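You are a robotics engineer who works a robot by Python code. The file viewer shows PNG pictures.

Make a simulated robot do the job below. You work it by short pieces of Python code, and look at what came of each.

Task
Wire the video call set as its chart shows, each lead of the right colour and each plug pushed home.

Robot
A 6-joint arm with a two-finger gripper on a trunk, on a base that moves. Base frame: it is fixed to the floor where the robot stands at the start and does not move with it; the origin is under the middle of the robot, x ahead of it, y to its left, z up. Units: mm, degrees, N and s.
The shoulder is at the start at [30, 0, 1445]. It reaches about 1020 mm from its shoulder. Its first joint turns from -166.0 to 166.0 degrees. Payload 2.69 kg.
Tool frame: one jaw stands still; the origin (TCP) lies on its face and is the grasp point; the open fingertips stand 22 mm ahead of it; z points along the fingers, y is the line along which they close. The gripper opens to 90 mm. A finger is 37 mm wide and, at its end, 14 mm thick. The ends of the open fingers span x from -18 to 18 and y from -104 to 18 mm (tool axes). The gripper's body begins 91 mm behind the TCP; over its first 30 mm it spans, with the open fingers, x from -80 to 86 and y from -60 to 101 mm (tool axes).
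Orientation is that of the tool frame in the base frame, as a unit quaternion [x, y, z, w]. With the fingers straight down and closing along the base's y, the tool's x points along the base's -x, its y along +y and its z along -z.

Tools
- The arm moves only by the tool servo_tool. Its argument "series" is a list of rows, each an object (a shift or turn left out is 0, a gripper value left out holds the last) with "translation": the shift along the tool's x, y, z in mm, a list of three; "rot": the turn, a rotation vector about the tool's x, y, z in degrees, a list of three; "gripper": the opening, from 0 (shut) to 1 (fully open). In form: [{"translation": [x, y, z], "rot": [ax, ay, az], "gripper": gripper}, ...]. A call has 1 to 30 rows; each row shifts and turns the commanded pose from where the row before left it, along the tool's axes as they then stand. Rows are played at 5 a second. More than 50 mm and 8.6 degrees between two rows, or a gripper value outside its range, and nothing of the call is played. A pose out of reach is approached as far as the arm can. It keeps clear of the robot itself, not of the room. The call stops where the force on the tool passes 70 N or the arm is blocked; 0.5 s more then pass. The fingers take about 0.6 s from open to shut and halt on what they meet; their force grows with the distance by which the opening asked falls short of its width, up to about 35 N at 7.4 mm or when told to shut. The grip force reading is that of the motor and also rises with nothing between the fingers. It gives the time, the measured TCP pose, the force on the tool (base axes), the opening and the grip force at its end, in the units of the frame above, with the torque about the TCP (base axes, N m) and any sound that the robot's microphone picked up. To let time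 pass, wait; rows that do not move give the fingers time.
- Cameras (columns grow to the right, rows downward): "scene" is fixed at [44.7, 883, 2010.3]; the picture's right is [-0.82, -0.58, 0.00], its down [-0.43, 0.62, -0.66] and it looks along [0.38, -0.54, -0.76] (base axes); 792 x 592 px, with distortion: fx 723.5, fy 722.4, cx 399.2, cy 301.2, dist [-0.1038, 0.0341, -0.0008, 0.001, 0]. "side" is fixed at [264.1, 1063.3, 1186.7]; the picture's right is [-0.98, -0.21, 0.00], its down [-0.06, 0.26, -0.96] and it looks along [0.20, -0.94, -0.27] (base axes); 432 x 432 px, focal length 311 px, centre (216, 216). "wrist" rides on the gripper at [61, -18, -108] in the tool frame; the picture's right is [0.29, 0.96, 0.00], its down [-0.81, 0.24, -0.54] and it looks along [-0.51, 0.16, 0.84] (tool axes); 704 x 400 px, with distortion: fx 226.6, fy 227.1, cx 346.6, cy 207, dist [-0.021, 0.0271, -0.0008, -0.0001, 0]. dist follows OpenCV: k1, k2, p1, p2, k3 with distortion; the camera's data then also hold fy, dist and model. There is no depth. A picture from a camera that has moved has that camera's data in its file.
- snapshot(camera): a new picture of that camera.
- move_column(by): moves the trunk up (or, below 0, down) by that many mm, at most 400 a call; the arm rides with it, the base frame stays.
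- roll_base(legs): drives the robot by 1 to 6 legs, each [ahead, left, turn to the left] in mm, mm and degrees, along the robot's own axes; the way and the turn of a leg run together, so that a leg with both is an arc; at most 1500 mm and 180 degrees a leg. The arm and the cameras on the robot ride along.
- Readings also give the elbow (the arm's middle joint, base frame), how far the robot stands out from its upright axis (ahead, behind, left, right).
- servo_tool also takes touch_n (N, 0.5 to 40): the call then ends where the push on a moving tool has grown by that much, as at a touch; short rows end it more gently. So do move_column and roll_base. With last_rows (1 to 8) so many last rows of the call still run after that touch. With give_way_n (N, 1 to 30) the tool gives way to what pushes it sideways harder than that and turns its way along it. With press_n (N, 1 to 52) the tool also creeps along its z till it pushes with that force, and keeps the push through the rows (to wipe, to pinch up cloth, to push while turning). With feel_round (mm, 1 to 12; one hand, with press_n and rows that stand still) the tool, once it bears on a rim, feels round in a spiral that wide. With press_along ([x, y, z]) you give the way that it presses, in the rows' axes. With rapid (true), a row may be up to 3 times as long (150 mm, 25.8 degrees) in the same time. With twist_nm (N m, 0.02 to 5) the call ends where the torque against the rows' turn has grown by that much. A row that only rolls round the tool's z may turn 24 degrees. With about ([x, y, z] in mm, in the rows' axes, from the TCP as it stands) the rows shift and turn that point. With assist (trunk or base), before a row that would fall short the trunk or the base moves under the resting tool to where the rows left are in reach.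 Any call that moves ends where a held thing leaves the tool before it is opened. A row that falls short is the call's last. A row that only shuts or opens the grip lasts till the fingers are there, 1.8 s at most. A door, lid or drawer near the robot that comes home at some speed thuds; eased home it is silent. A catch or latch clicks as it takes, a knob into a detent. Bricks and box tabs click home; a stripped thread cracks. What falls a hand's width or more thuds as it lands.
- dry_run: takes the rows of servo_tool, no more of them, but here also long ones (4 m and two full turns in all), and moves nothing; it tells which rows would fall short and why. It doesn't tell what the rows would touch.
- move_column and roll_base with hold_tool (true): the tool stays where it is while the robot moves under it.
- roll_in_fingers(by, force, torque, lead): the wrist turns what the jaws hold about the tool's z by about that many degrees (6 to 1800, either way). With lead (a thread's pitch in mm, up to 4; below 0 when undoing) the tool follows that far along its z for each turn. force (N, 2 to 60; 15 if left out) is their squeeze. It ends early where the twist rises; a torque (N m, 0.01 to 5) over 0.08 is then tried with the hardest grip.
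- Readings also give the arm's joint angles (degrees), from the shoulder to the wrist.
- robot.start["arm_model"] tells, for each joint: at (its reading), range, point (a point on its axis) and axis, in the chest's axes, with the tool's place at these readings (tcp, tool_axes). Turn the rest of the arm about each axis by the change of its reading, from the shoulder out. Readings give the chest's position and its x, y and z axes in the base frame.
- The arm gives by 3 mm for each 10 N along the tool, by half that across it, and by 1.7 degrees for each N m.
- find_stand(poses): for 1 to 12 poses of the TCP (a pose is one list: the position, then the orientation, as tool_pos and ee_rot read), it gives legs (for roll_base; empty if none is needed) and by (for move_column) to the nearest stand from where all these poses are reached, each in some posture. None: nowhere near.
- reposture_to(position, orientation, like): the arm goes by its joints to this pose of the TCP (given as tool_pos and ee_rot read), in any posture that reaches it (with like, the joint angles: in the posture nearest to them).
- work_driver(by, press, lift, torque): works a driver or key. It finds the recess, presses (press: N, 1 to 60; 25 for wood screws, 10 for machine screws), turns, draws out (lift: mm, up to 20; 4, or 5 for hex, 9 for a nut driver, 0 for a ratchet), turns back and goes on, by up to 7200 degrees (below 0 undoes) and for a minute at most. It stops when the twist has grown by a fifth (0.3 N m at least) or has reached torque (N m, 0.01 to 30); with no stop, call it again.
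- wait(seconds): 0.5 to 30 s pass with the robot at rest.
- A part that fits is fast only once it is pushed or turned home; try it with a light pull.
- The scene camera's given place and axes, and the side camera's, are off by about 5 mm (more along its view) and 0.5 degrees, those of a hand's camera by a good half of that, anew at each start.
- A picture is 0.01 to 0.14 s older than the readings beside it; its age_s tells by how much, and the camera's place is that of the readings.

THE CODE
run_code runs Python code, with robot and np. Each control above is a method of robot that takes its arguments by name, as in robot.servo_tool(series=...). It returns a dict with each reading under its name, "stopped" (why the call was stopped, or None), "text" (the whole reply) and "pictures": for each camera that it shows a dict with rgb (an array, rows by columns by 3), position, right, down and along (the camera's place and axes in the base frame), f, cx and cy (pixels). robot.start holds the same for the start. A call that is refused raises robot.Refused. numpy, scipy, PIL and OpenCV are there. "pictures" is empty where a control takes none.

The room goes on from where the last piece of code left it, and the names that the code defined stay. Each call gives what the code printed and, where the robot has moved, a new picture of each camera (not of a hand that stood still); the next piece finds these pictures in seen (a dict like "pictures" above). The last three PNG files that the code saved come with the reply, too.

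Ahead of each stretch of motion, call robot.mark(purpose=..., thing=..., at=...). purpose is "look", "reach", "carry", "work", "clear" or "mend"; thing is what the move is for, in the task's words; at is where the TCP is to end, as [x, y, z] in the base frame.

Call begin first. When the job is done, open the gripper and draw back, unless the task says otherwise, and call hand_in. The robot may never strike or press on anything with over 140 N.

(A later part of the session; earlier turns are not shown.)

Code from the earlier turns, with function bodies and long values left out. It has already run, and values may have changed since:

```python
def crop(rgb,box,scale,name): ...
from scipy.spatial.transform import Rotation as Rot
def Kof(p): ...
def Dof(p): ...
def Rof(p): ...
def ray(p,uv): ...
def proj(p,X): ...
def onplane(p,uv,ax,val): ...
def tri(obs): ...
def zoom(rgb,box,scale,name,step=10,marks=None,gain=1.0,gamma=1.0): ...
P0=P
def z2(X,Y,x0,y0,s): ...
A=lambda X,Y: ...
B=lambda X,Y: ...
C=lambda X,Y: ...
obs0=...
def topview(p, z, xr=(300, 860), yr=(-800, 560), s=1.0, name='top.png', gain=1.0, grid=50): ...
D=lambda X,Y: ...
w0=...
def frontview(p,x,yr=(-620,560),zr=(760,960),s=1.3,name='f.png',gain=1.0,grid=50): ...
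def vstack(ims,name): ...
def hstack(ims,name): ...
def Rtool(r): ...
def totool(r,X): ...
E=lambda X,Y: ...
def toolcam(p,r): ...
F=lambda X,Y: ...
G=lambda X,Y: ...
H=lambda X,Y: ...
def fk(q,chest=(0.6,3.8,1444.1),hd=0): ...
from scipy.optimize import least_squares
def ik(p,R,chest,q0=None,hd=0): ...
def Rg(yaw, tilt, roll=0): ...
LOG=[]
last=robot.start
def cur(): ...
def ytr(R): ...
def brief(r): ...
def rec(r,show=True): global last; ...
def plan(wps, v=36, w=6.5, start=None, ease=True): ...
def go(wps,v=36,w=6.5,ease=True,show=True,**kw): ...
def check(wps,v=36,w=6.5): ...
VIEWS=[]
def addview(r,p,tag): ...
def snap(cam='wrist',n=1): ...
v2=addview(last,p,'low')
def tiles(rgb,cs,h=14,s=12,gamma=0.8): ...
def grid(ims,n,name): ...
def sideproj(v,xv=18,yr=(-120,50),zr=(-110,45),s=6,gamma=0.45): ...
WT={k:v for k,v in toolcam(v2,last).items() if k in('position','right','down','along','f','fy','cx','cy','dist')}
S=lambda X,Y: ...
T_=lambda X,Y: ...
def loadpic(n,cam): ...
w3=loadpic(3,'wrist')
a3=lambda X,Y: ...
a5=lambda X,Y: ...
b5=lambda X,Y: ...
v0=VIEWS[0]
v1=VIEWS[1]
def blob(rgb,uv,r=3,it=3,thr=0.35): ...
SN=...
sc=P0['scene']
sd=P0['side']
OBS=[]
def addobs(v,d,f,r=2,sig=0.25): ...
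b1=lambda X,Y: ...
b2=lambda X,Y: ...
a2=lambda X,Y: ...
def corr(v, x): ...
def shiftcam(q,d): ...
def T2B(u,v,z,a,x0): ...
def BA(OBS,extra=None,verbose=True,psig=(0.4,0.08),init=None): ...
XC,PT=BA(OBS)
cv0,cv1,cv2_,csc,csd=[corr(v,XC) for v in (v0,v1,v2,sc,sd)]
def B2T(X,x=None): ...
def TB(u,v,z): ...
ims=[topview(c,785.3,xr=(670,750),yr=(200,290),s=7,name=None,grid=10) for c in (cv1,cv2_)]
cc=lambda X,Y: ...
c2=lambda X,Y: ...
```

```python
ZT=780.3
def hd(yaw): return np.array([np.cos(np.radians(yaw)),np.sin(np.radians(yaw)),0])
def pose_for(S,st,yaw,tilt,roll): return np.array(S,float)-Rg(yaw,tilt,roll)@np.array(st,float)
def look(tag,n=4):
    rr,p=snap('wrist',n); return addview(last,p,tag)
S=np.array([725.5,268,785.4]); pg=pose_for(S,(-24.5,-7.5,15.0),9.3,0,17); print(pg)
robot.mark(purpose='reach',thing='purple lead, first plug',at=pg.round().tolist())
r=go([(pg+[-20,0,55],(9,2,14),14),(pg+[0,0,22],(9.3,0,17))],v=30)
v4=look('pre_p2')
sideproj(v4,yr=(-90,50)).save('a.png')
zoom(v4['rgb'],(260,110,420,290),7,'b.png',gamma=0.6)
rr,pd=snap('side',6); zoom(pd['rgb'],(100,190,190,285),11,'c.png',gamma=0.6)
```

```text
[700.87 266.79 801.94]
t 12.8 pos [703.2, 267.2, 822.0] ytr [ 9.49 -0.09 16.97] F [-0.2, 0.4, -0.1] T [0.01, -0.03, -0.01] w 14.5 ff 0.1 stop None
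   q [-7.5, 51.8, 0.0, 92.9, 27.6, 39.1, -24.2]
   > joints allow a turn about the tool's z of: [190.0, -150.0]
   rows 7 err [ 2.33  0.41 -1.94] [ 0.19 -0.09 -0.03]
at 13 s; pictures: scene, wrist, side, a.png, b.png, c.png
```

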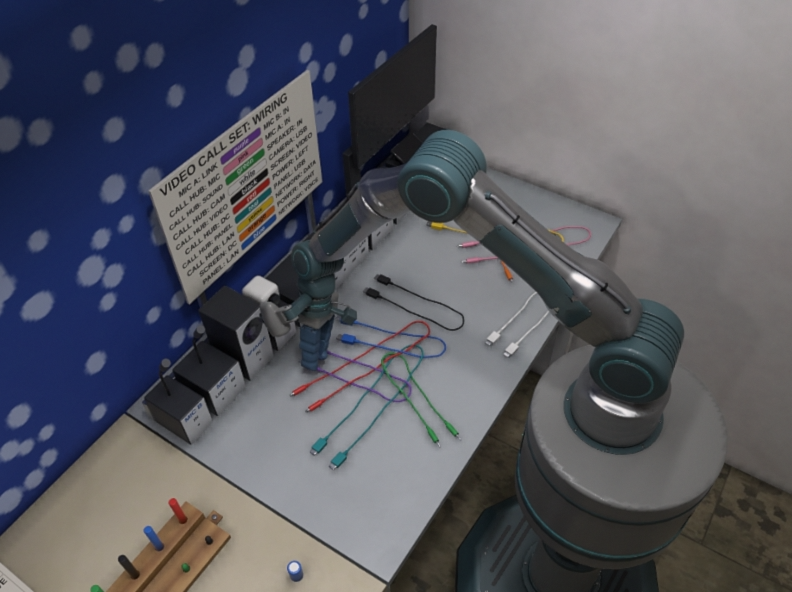

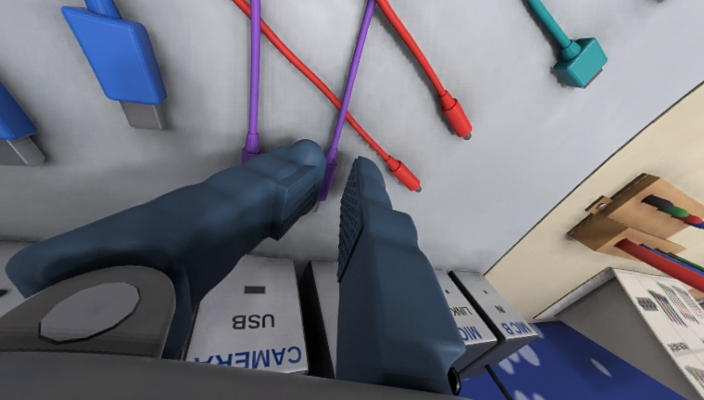

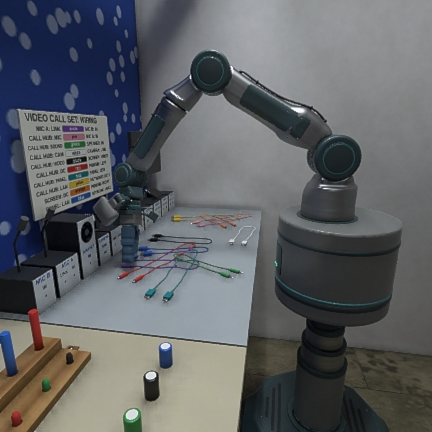

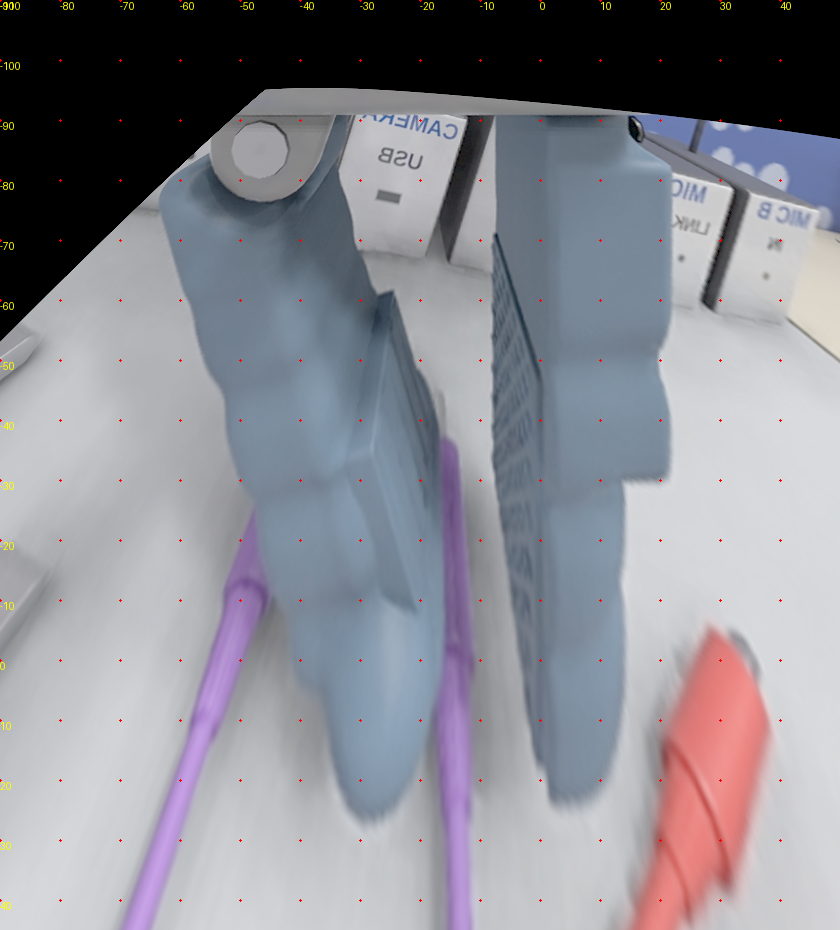

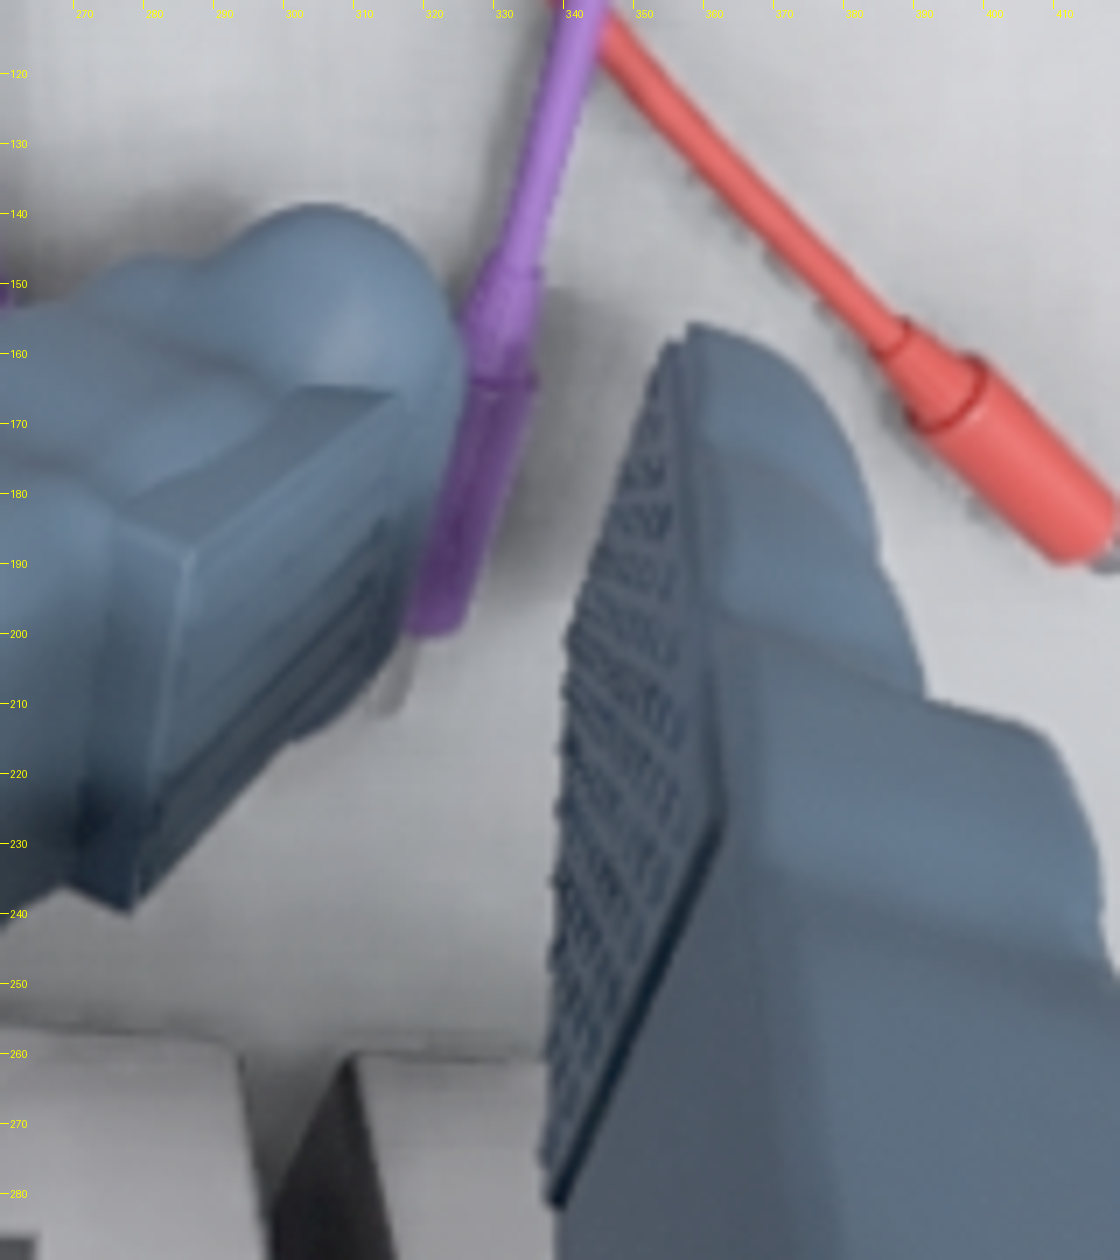

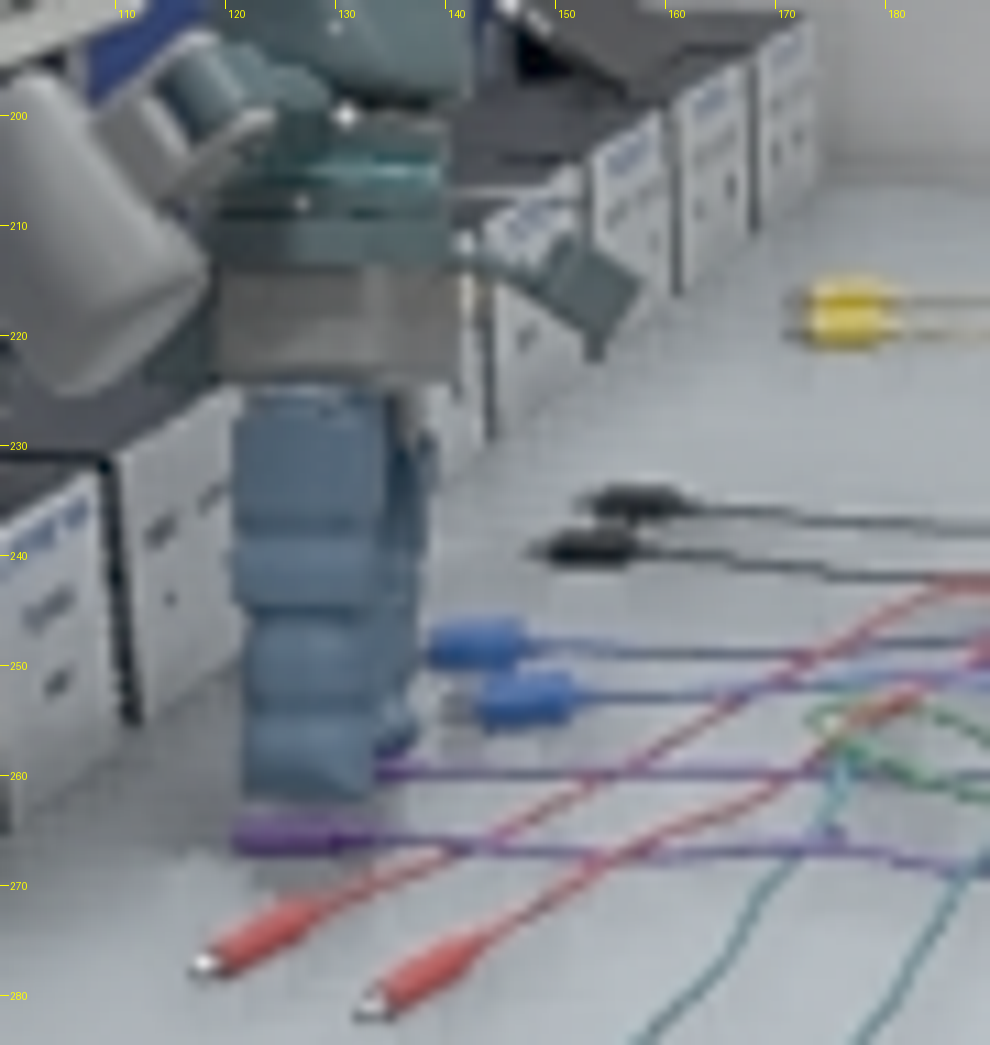

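```python
q4=lambda X,Y:np.array(z2(X,Y,260,110,7)); q2=lambda X,Y:np.array(z2(X,Y,200,110,10)); q0=lambda X,Y:np.array(z2(X,Y,40,80,8))
sil={14.5:[q4(*p) for p in [(225,255),(260,222),(320,203),(380,220),(425,265),(455,320),(468,385),(452,460),(432,540),(410,620),(385,668),(345,712),(300,740)]],
     40:[q2(*p) for p in [(420,195),(470,153),(555,130),(640,145),(710,195),(765,285),(797,390),(780,540),(762,660),(745,765),(715,808),(680,855),(630,908)]],
     90:[q0(*p) for p in [(405,205),(470,145),(600,110),(760,145),(870,215),(950,310),(985,420),(1005,560),(1027,720),(1002,830)]]}
# mean nominal mount from all views
mts=[toolcam(v,{'tool_pos':v['tool_pos'],'ee_rot':v['ee_rot']}) for v in VIEWS]
for m in mts: print(m['position'],np.degrees(Rot.from_matrix(Rof(m)).as_rotvec()))
WT['position']=np.array([61.,-18.4,-107.5]); WT['right'],WT['down'],WT['along']=Rot.from_matrix([Rof(m) for m in mts]).mean().as_matrix().T
def segdist(o,d,A_,B_):
    ts=np.linspace(0,1,60)[:,None]; Pn=A_+(B_-A_)*ts-o; return np.linalg.norm(np.cross(Pn,d),axis=1).min()
pad={'nf':q4(672,343),'nr':q4(717,822),'fr':q4(549,1188),'ff':q4(568,632)}
def fitcap(x):
    c=dict(WT); c['position']=WT['position']+x[8:11]; out=[]
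    for i,(w_,ps_) in enumerate(sil.items()):
        y,z=x[2+2*i:4+2*i]
        for uv in ps_: out.append((segdist(c['position'],ray(c,uv),np.array([x[0],y,z]),np.array([-x[0],y,z]))-x[1])/0.3)
    a,zr=x[11:13]
    for k,X in {'nf':(a,0,22),'nr':(a,0,zr),'fr':(-a,0,zr),'ff':(-a,0,22)}.items(): out+=list((proj(c,np.array(X,float))-pad[k])/0.7)
    return np.r_[out,x[8:11]/2]
s_=least_squares(fitcap,[14,9,-25,7,-52,10,-95,-5,0,0,0,14,-40]); print(s_.x, np.round(s_.fun,1))
```

```text
[  61.4   -19.51 -106.96] [-27.75 -20.61  71.25]
[  61.43  -18.58 -106.14] [-27.98 -20.62  71.09]
[  60.45  -18.65 -106.48] [-27.88 -20.75  71.08]
[  63.45  -19.5  -106.1 ] [-27.86 -20.69  71.21]
[  62.54  -18.1  -107.05] [-27.88 -20.65  71.02]
[  11.28   10.66  -26.53    6.99  -52.73   10.19 -101.     -5.97   -1.88   -0.39    0.67   14.59  -43.69] [-0.9  0.7  2.1  1.1 -1.6 -2.   0.2  1.   1.4  1.3 -1.  -1.1  1.2 -1.1 -0.   0.9  1.  -0.3 -2.2  0.4  1.2  1.1  0.8 -1.9 -1.8  1.7 -1.2 -0.8  0.8  0.7 -0.5
 -1.  -0.1 -0.1 -0.1  0.  -0.5  0.5 -1.1 -1.   0.9  1.   1.2 -0.5 -0.9 -0.2  0.3]
at 13 s; pictures: none, as the robot has not moved
```

```python
WT['position']=np.array([61.2,-18.5,-107.2]); WT['tag']='mount'
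def addsock(v,names,r=None,sig=0.25,show=None):
    c=corr(v,XC); ms=[]
    for k in names:
        uv=proj(c,PT[k]); hw,hh=SOCK[k]
        cs_=proj(c,np.array([PT[k]+np.array([0,a*hw,b*hh]) for a in(-1,1) for b in(-1,1)])); rr_=np.ceil(np.abs(cs_-uv).max(0)+2.5).astype(int)
        b=blob(v['rgb'],uv,rr_,thr=0.3); print(k,uv,b-uv); ms.append(b)
        if np.linalg.norm(b-uv)<4: OBS.append((v,k,b,sig))
    return ms
SOCK={k:(2.2,2.2) for k in SN}
for k in ('hDC','sDC','pL','pR'): SOCK[k]=(3,3)
for k in ('cam','hCAM','hPAN','pUSB','hVID','sVID'): SOCK[k]=(8,3)
for k in ('hLAN','pLAN','DATA','VOICE'): SOCK[k]=(7,5)
addsock(v4,['cam','link','micB'])
# corner features on flat plugs, seen in several views
def extra(x,d):
    c=corr(WT,x); out=[]
    for k,X in {'nf':(14.6,0,22),'nr':(14.6,0,-43.7),'fr':(-14.6,0,-43.7),'ff':(-14.6,0,22)}.items(): out+=list((proj(c,np.array(X,float))-pad[k])/(0.8 if k[1]=='f' else 2.0))
    return np.array(out)
XC,PT=BA(OBS,extra)
print(corr(WT,XC)['position'])
hstack([topview(corr(v,XC),785.3,xr=(670,750),yr=(230,350),s=5.5,name=None,grid=10) for v in (v2,v4)],'a.png')
zoom(v4['rgb'],(0,0,200,180),6,'b.png',gamma=0.8)
```

```text
cam [253.   288.82] [1.1  0.63]
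link [446.81 291.28] [-8.08  3.1 ]
micB [485.2  291.77] [-0.19 -0.23]
wrist [-0.88  1.57  1.07  0.06  0.06 -0.1 ] [0.42 0.39 1.25 0.09 0.09 0.12]
scene [ 5.78 -1.91 -0.75  0.04 -0.25  0.2 ]
side [ 2.24  0.9   4.11 -0.06  0.09 -0.23]
yaw,x0,z [  2.58 804.89 814.53] [0.15 1.33 1.2 ]
v [ 512.84  441.86  405.01  326.04  241.08  172.07  135.23   98.31   61.24   24.66  -12.52  -49.34 -114.78 -151.76 -219.52 -256.58 -325.05 -361.72 -435.2
 -471.79] [-70.97 -36.86 -78.96 -84.96 -69.01 -36.84 -36.93 -37.07 -36.57 -37.18 -36.83 -65.43 -36.98 -67.76 -37.05 -68.47 -36.67 -73.48 -36.59] [1.02 0.95 0.98 0.86 0.8  0.95 1.04 1.03 1.05 1.05 1.13 1.18 1.3  1.37 1.52 1.62 1.99 2.09 2.36 2.45]
scene 36 rms 0.2 [('red2', array([-0.3,  0.9]))]
start 15 rms 0.18 []
over 21 rms 0.22 [('teal1', array([-0.9, -0.1])), ('teal2', array([-0.8, -0.1]))]
low 8 rms 0.34 [('red2', array([-1.2,  0.2]))]
side 24 rms 0.2 []
pre_p2 2 rms 0.07 []
start [ 0.03  0.04 -0.05 -0.01  0.02  0.08]
over [ 0.04  0.03  0.08 -0.05 -0.05 -0.  ]
low [-0.    0.16 -0.08  0.03  0.06 -0.03]
pre_p2 [-0.04 -0.2   0.05  0.03 -0.   -0.03]
[  59.13  -18.8  -107.14]
at 13 s; pictures: a.png, b.png
```

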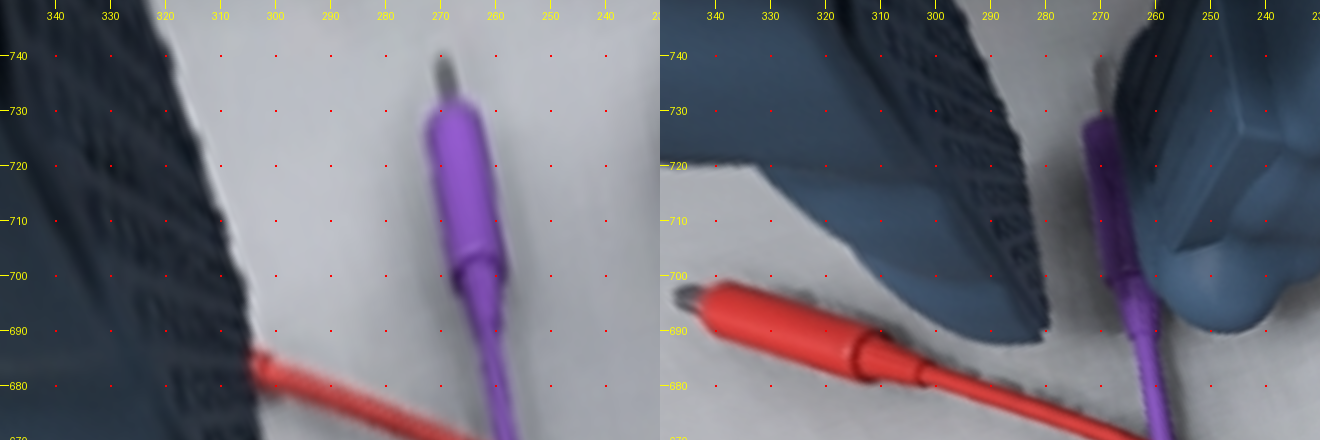

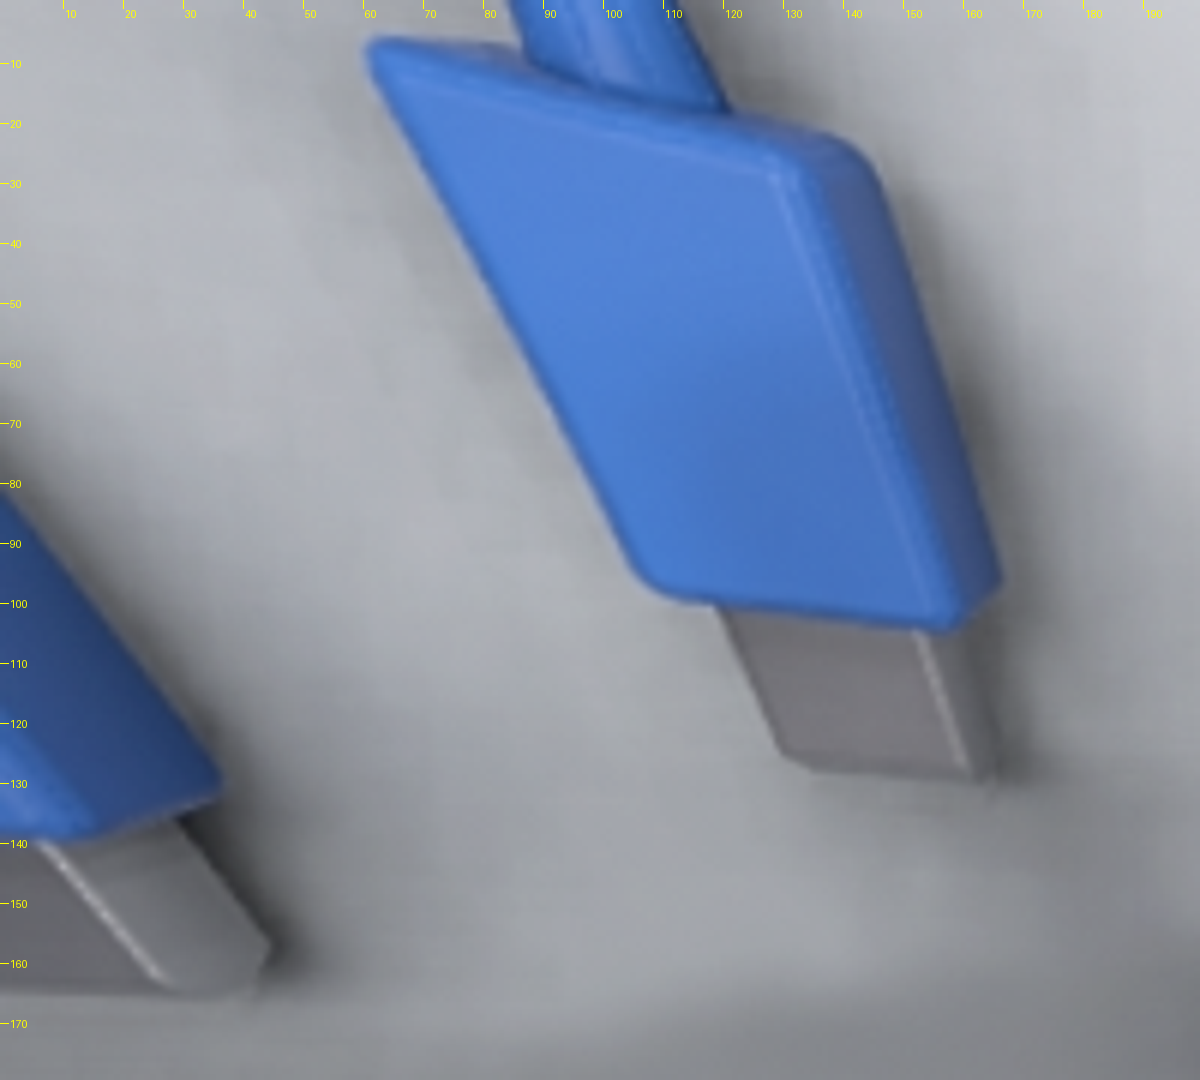

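```python
S=np.array([726,267.7,785.2]); pg=pose_for(S,(-24,-7.3,15.4),9,0,11); print(pg)
robot.mark(purpose='reach',thing='purple lead, first plug',at=pg.round().tolist())
r=go([(pg+[0,0,8],(9,0,11)),(pg+[0,0,-3],None)],v=3,w=2,ease=False,touch_n=3)
v5=look('touch_p2',3)
zoom(v5['rgb'],(260,110,420,290),7,'b.png',gamma=0.6)
c=toolcam(v5,last); print(c['position'])
```

```text
[701.63 268.12 801.71]
t 15.2 pos [699.7, 268.1, 801.4] ytr [ 9.34  0.   11.28] F [-0.2, -0.3, 0.8] T [0.03, 0.04, 0.01] w 14.5 ff 0.1 stop stopped in row 8: the force on the tool changed by as much as was asked; the commanded pose now lies on the row's line, as far along as the tool got
   q [-9.8, 53.3, 0.0, 93.0, 19.9, 35.0, -15.8]
   > joints allow a turn about the tool's z of: [180.0, -150.0]
   > stopped in row 8: the force on the tool changed by as much as was asked; the commanded pose now lies on the row's line, as far along as the tool got
   rows 8 err [-1.93 -0.02  2.69] [0.34 0.   0.28]
[  61.15  -19.27 -106.33]
at 15 s; pictures: scene, wrist, side, b.png
```

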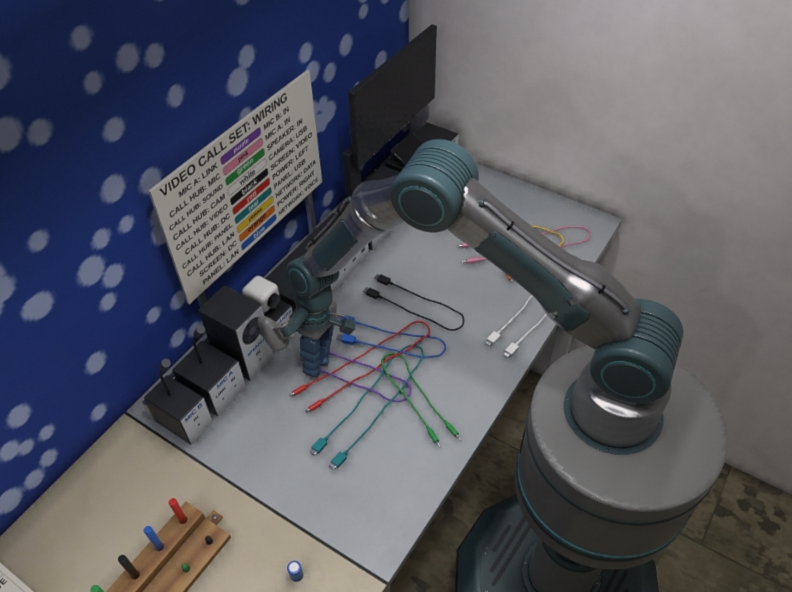

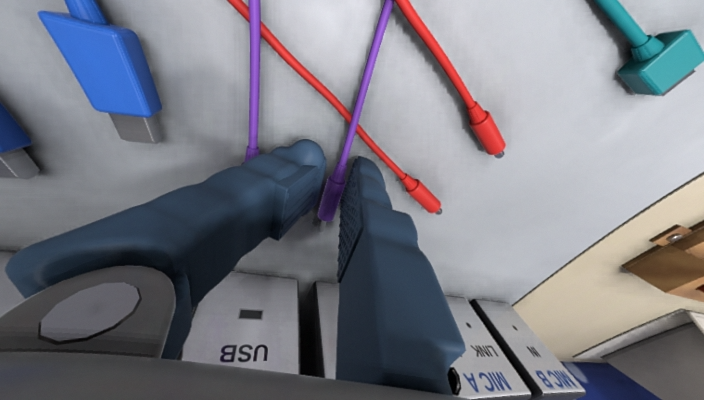

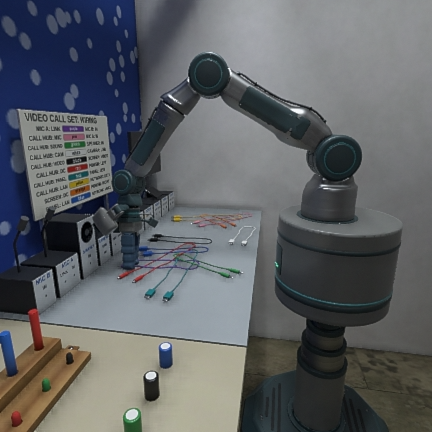

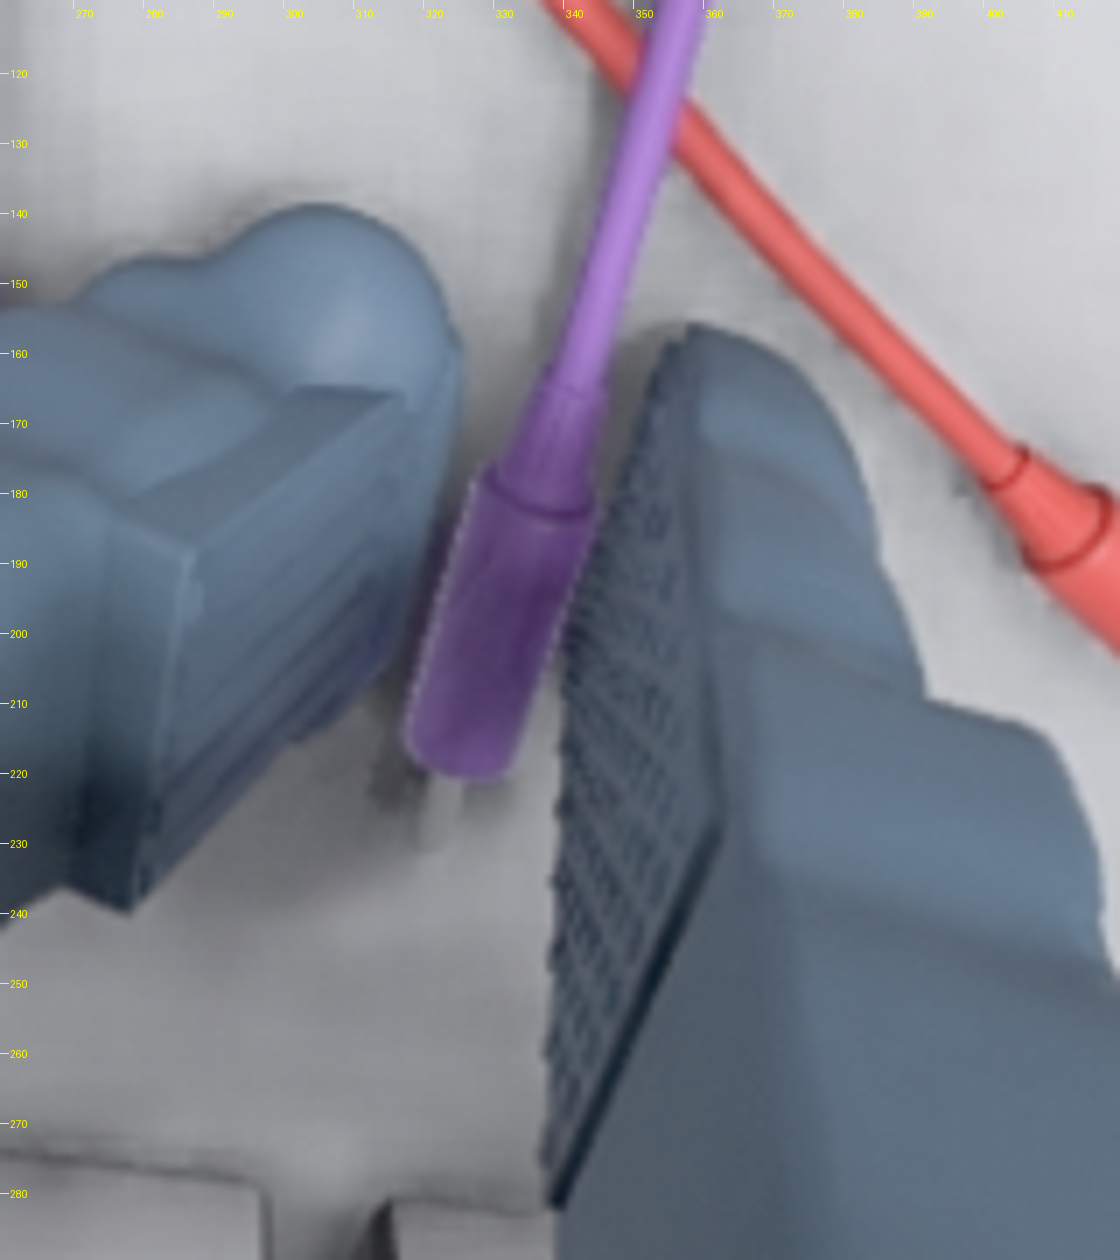

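```python
r=rec(robot.servo_tool(series=[{'gripper':0}]))
v6=look('grip_p2',3)
zoom(v6['rgb'],(260,110,420,290),7,'b.png',gamma=0.6)
c=toolcam(v6,last); print(c['position'])
```

```text
t 15.9 pos [699.7, 268.1, 801.4] ytr [ 9.34  0.   11.28] F [-0.8, 1.0, 1.6] T [0.06, -0.01, -0.03] w 0.0 ff 24.9 stop None
   q [-9.8, 53.3, 0.0, 93.0, 19.9, 35.0, -15.8]
   > mean force: [0.01, 0.62, 1.12]
   > joints allow a turn about the tool's z of: [180.0, -150.0]
[  60.95  -19.29 -106.43]
at 16 s; pictures: scene, wrist, side, b.png
```

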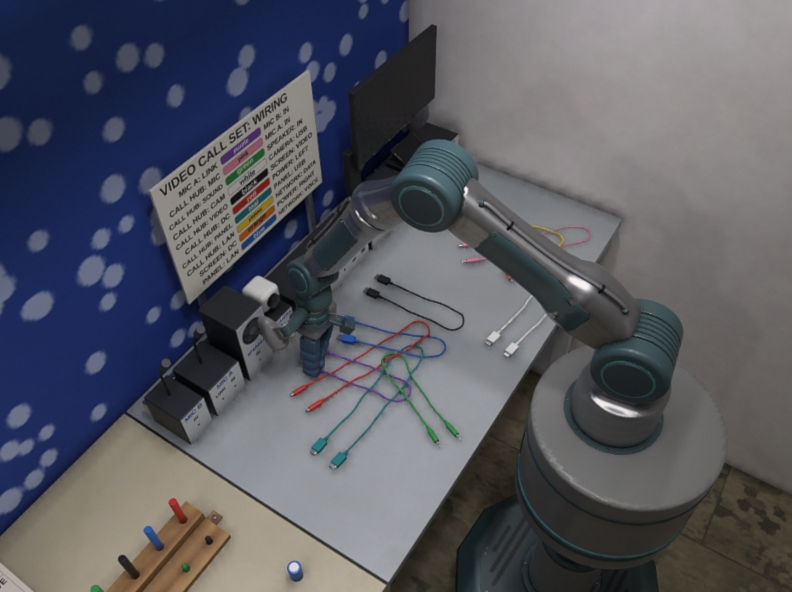

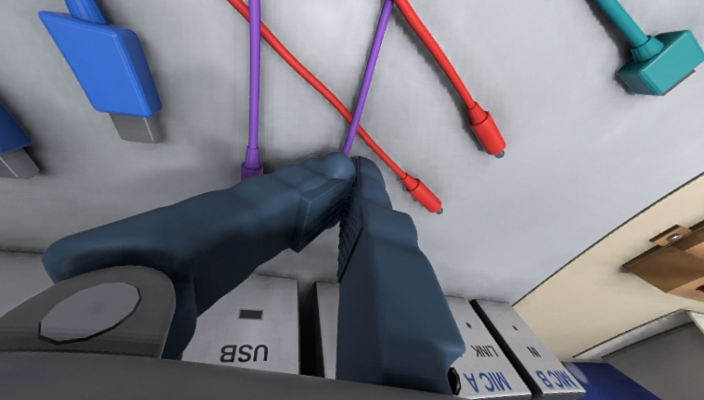

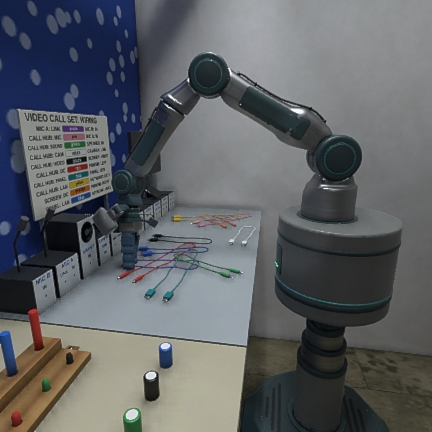

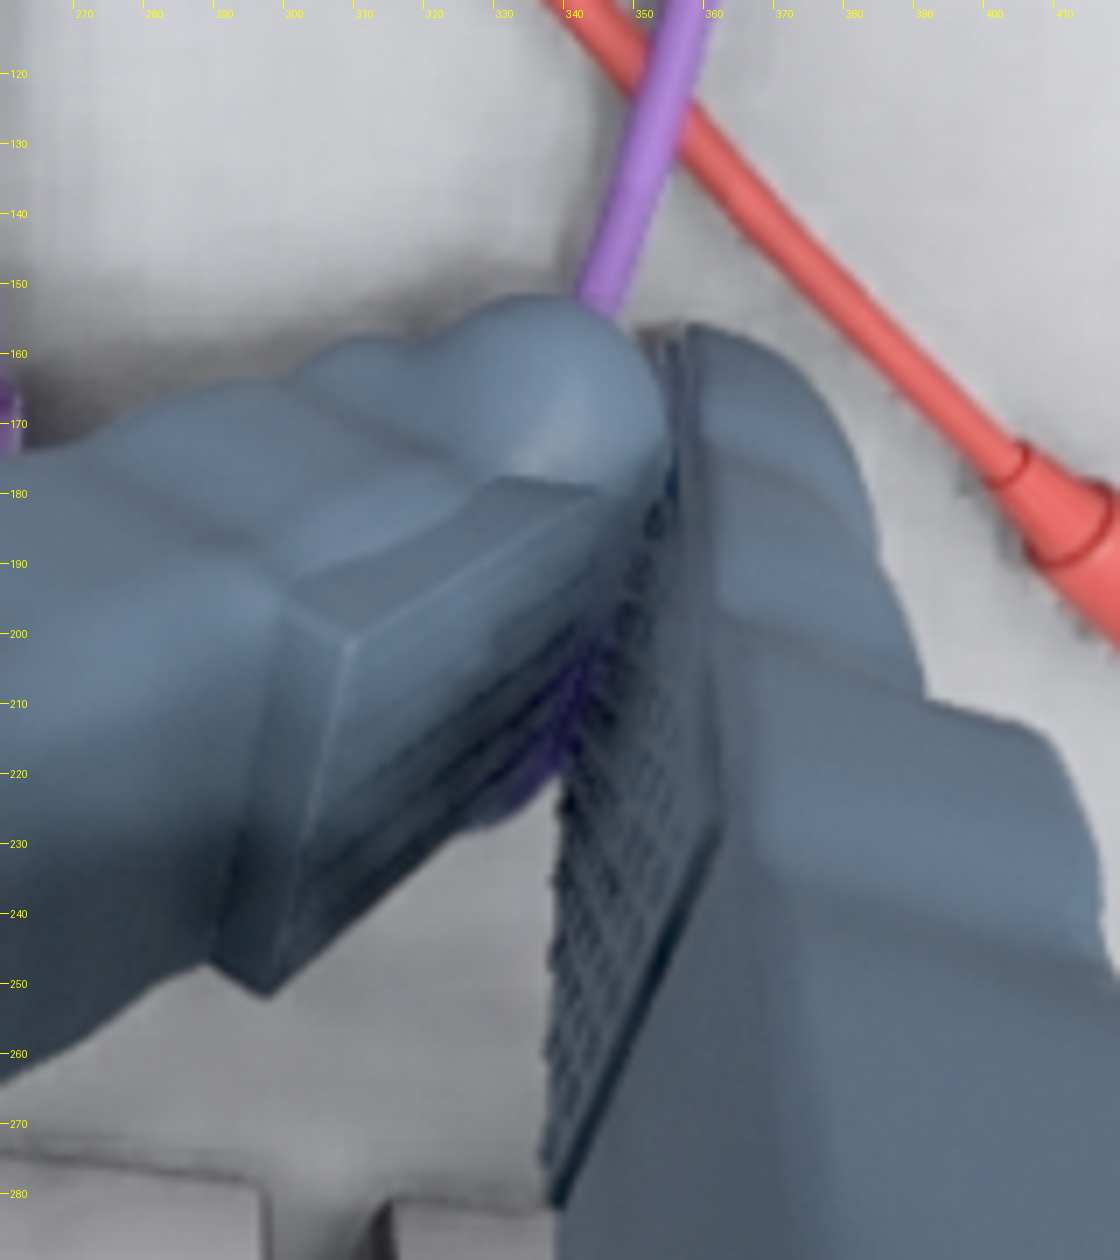

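```python
cw=corr(WT,XC)
print(onplane(cw,q4(535,490),2,15.5),onplane(cw,q4(440,845),2,15.5),onplane(cw,q4(572,385),2,15.5))
robot.mark(purpose='carry',thing='purple lead, first plug',at=[700,268,815])
p,R=cur()
r=go([(p+[0,0,13],None)],v=6,ease=False)
v7=look('lift_p2',3)
zoom(v7['rgb'],(260,110,420,290),7,'b.png',gamma=0.6)
rr,pd=snap('side',6); zoom(pd['rgb'],(100,230,160,285),15,'c.png',gamma=0.6)
```

```text
[ 1.41 -7.82 15.5 ] [-38.06  -6.55  15.5 ] [11.39 -7.44 15.5 ]
t 16.8 pos [701.2, 269.0, 814.8] ytr [ 9.1  -0.03 11.17] F [0.4, -0.2, -0.1] T [-0.04, -0.02, 0.01] w 0.0 ff 24.2 stop None
   q [-9.9, 52.0, 0.0, 93.1, 19.3, 36.1, -15.0]
   > joints allow a turn about the tool's z of: [180.0, -150.0]
   rows 3 err [1.5 0.9 0.4] [-0.23 -0.03 -0.11]
at 17 s; pictures: scene, wrist, side, b.png, c.png
```

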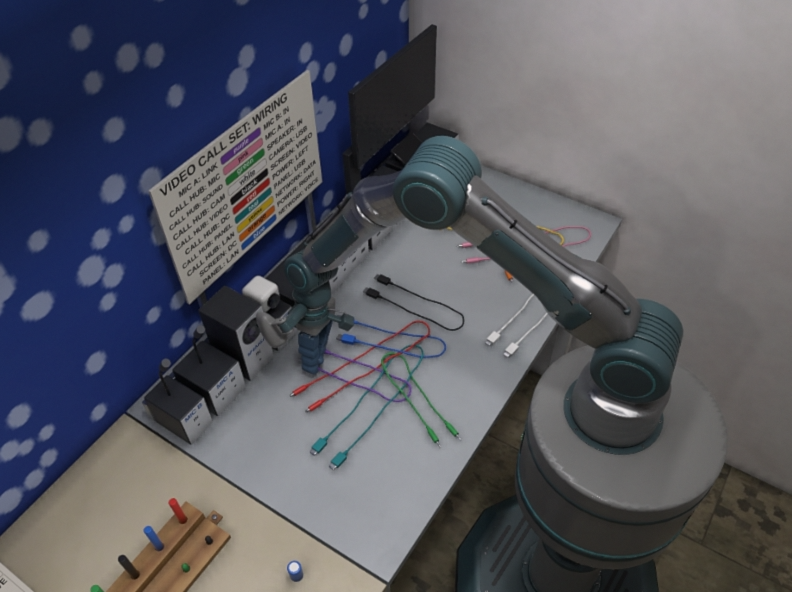

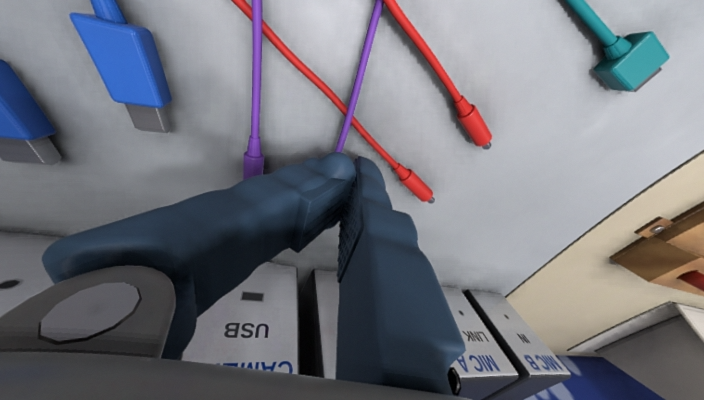

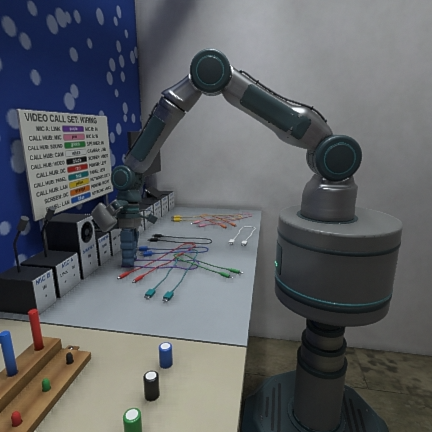

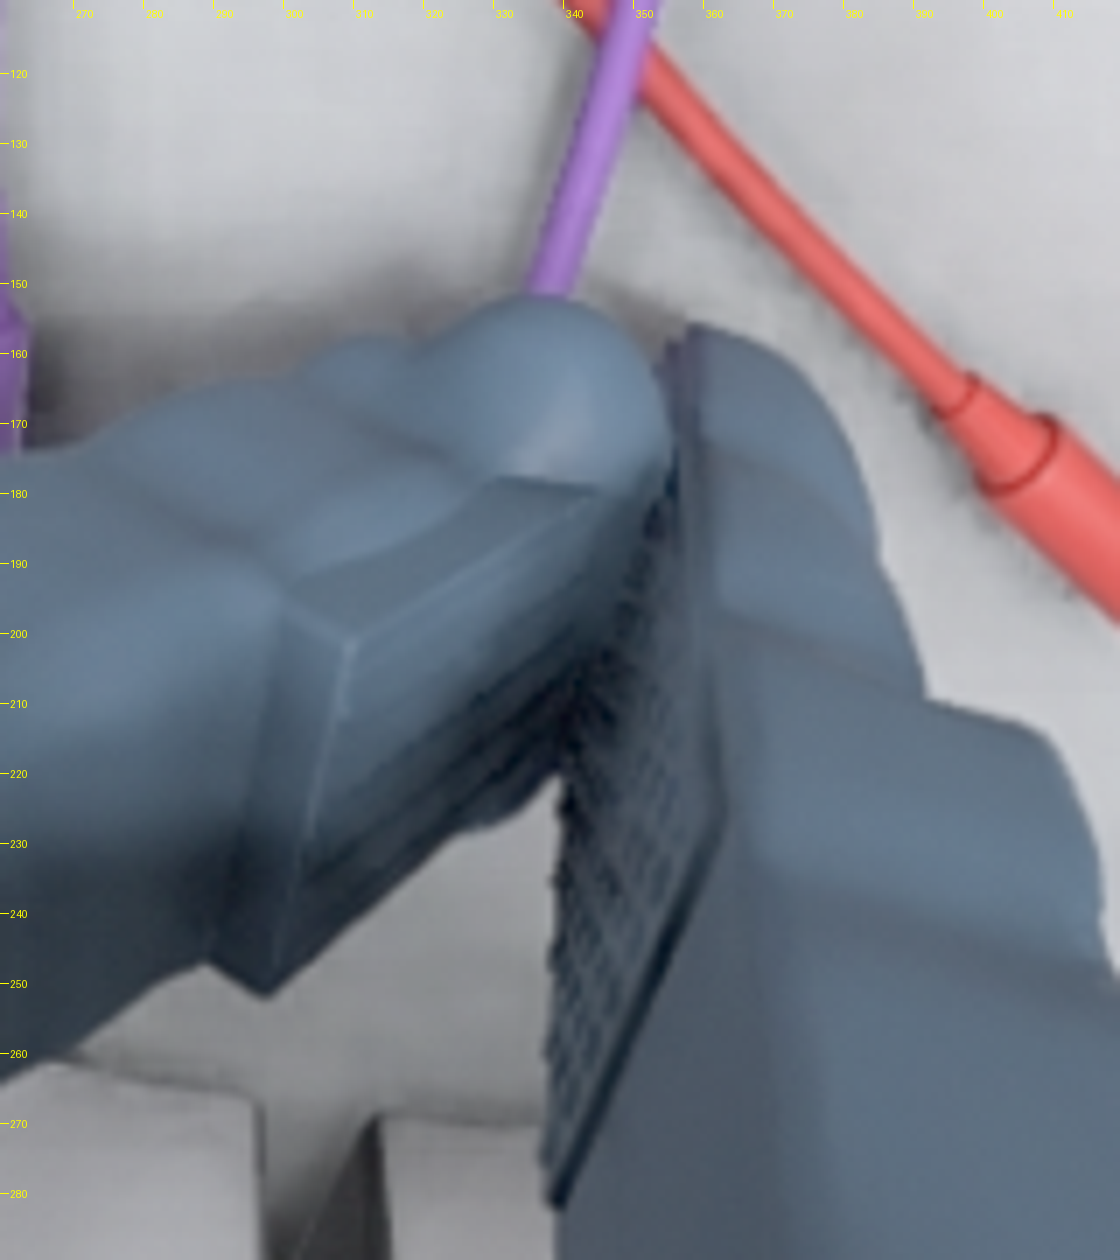

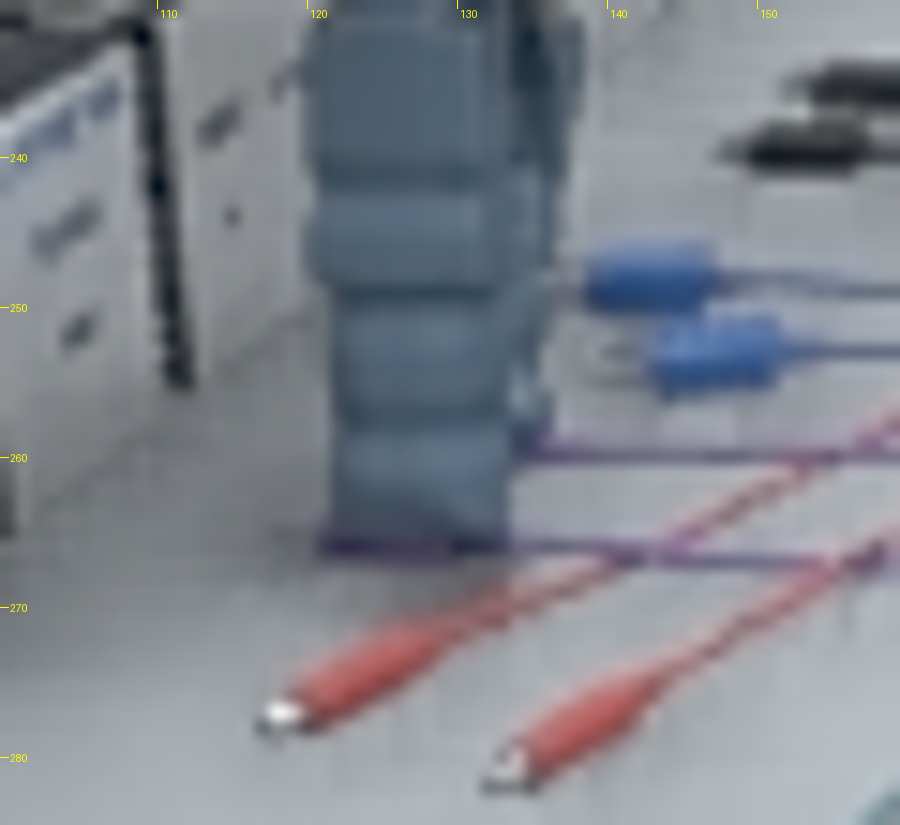

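```python
d=(v6['rgb'].astype(float)-v5['rgb'].astype(float)); im=np.clip(128+3*d,0,255).astype(np.uint8)
zoom(im,(200,0,540,230),3.8,'a.png',step=20)
def center_along(v,rows,col,c0):
    out=[]
    for y in rows:
        a=v['rgb'][y,c0-14:c0+30].astype(float); w=np.clip((a[:,2]-a[:,1])-15,0,None); out.append(c0-14+(w*np.arange(len(w))).sum()/w.sum())
    return np.array(out)
for y,c0 in [(10,380),(40,372),(70,363),(100,354),(135,345),(145,342)]:
    print(y,center_along(v5,[y],0,c0),center_along(v6,[y],0,c0))
print([ (center_along(v5,[y],0,248),center_along(v6,[y],0,248)) for y in (60,100,130)])
```

```text
10 [386.38] [386.45]
40 [377.23] [377.69]
70 [368.56] [369.45]
100 [360.14] [361.26]
135 [350.38] [351.04]
145 [347.44] [347.71]
[(array([254.52]), array([254.46])), (array([253.8]), array([253.82])), (array([253.01]), array([253.05]))]
at 17 s; pictures: a.png
```

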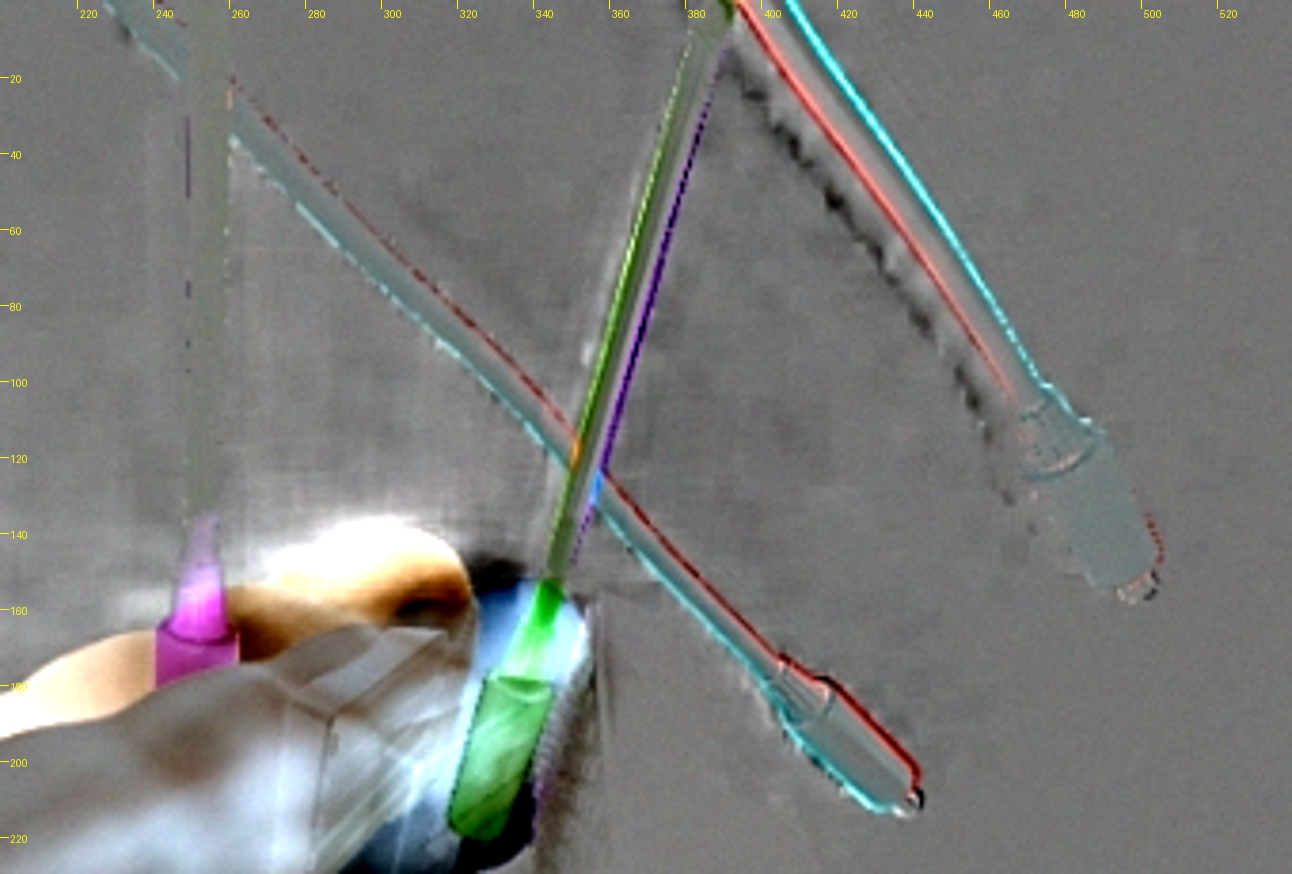

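```python
def campose(v):
    # tool pose as the wrist camera's given place tells it
    R=Rof(v)@Rof(WT).T; return v['position']-R@WT['position'],R
for v in VIEWS: print(v['tag'],campose(v)[0]-v['tool_pos'],ytr(campose(v)[1]))
def lat(yaw): return np.array([-np.sin(np.radians(yaw)),np.cos(np.radians(yaw)),0])
yaw=9; rho=32
pg=S-24*hd(yaw)+(9.3-22*np.sin(np.radians(rho)))*lat(yaw); pg[2]=780+22*np.cos(np.radians(rho)); print(pg)
robot.mark(purpose='mend',thing='purple lead, first plug',at=pg.round().tolist())
r=go([(pg+[0,0,17],(yaw,0,rho),8)],v=10,w=7)
r=go([(pg+[0,0,-3],(yaw,0,rho))],v=2.5,w=2,ease=False,touch_n=3)
v8=look('touch2_p2',3); print(campose(v8)[0])
zoom(v8['rgb'],(260,110,420,290),7,'b.png',gamma=0.6)
```

```text
start [-0.39 -1.19 -0.38] [-0.11 -0.12 -0.15]
over [-0.02  0.15 -1.01] [ 4.79 10.14  0.12]
low [ 1.   -0.14 -0.49] [ 4.74 10.19 -0.01]
rolled [-2.22 -1.1  -1.09] [ 0.03 -0.11 -0.23]
pre_p2 [-1.43  0.29  0.01] [ 9.61 -0.05 16.96]
touch_p2 [ 0.28 -0.66 -0.98] [ 9.13 -0.01 11.35]
grip_p2 [ 0.38 -0.67 -0.93] [ 9.13 -0.06 11.34]
lift_p2 [ 0.75 -0.48 -1.2 ] [ 9.18 -0.07 11.26]
[702.66 261.62 798.66]
t 18.3 pos [702.8, 261.5, 815.8] ytr [ 8.55 -0.17 32.04] F [-0.5, -0.1, 0.7] T [0.0, -0.03, 0.02] w 7.8 ff 0.1 stop None
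   q [-1.4, 55.7, 0.0, 91.3, 45.5, 47.4, -42.9]
   > joints allow a turn about the tool's z of: [210.0, -130.0]
   rows 5 err [ 0.14 -0.12  0.14] [-0.45 -0.17  0.04]
t 20.4 pos [702.1, 260.0, 801.0] ytr [ 8.97  0.07 32.03] F [1.1, -0.2, 2.7] T [-0.07, 0.03, 0.02] w 7.7 ff 0.1 stop stopped in row 8: the force on the tool changed by as much as was asked; the commanded pose now lies on the row's line, as far along as the tool got
   q [-1.4, 57.3, 0.0, 90.6, 46.1, 46.8, -44.3]
   > joints allow a turn about the tool's z of: [210.0, -120.0]
   > stopped in row 8: the force on the tool changed by as much as was asked; the commanded pose now lies on the row's line, as far along as the tool got
   rows 9 err [-0.56 -1.62  5.34] [-0.03  0.07  0.03]
[702.05 260.25 801.49]
at 20 s; pictures: scene, wrist, side, b.png
```

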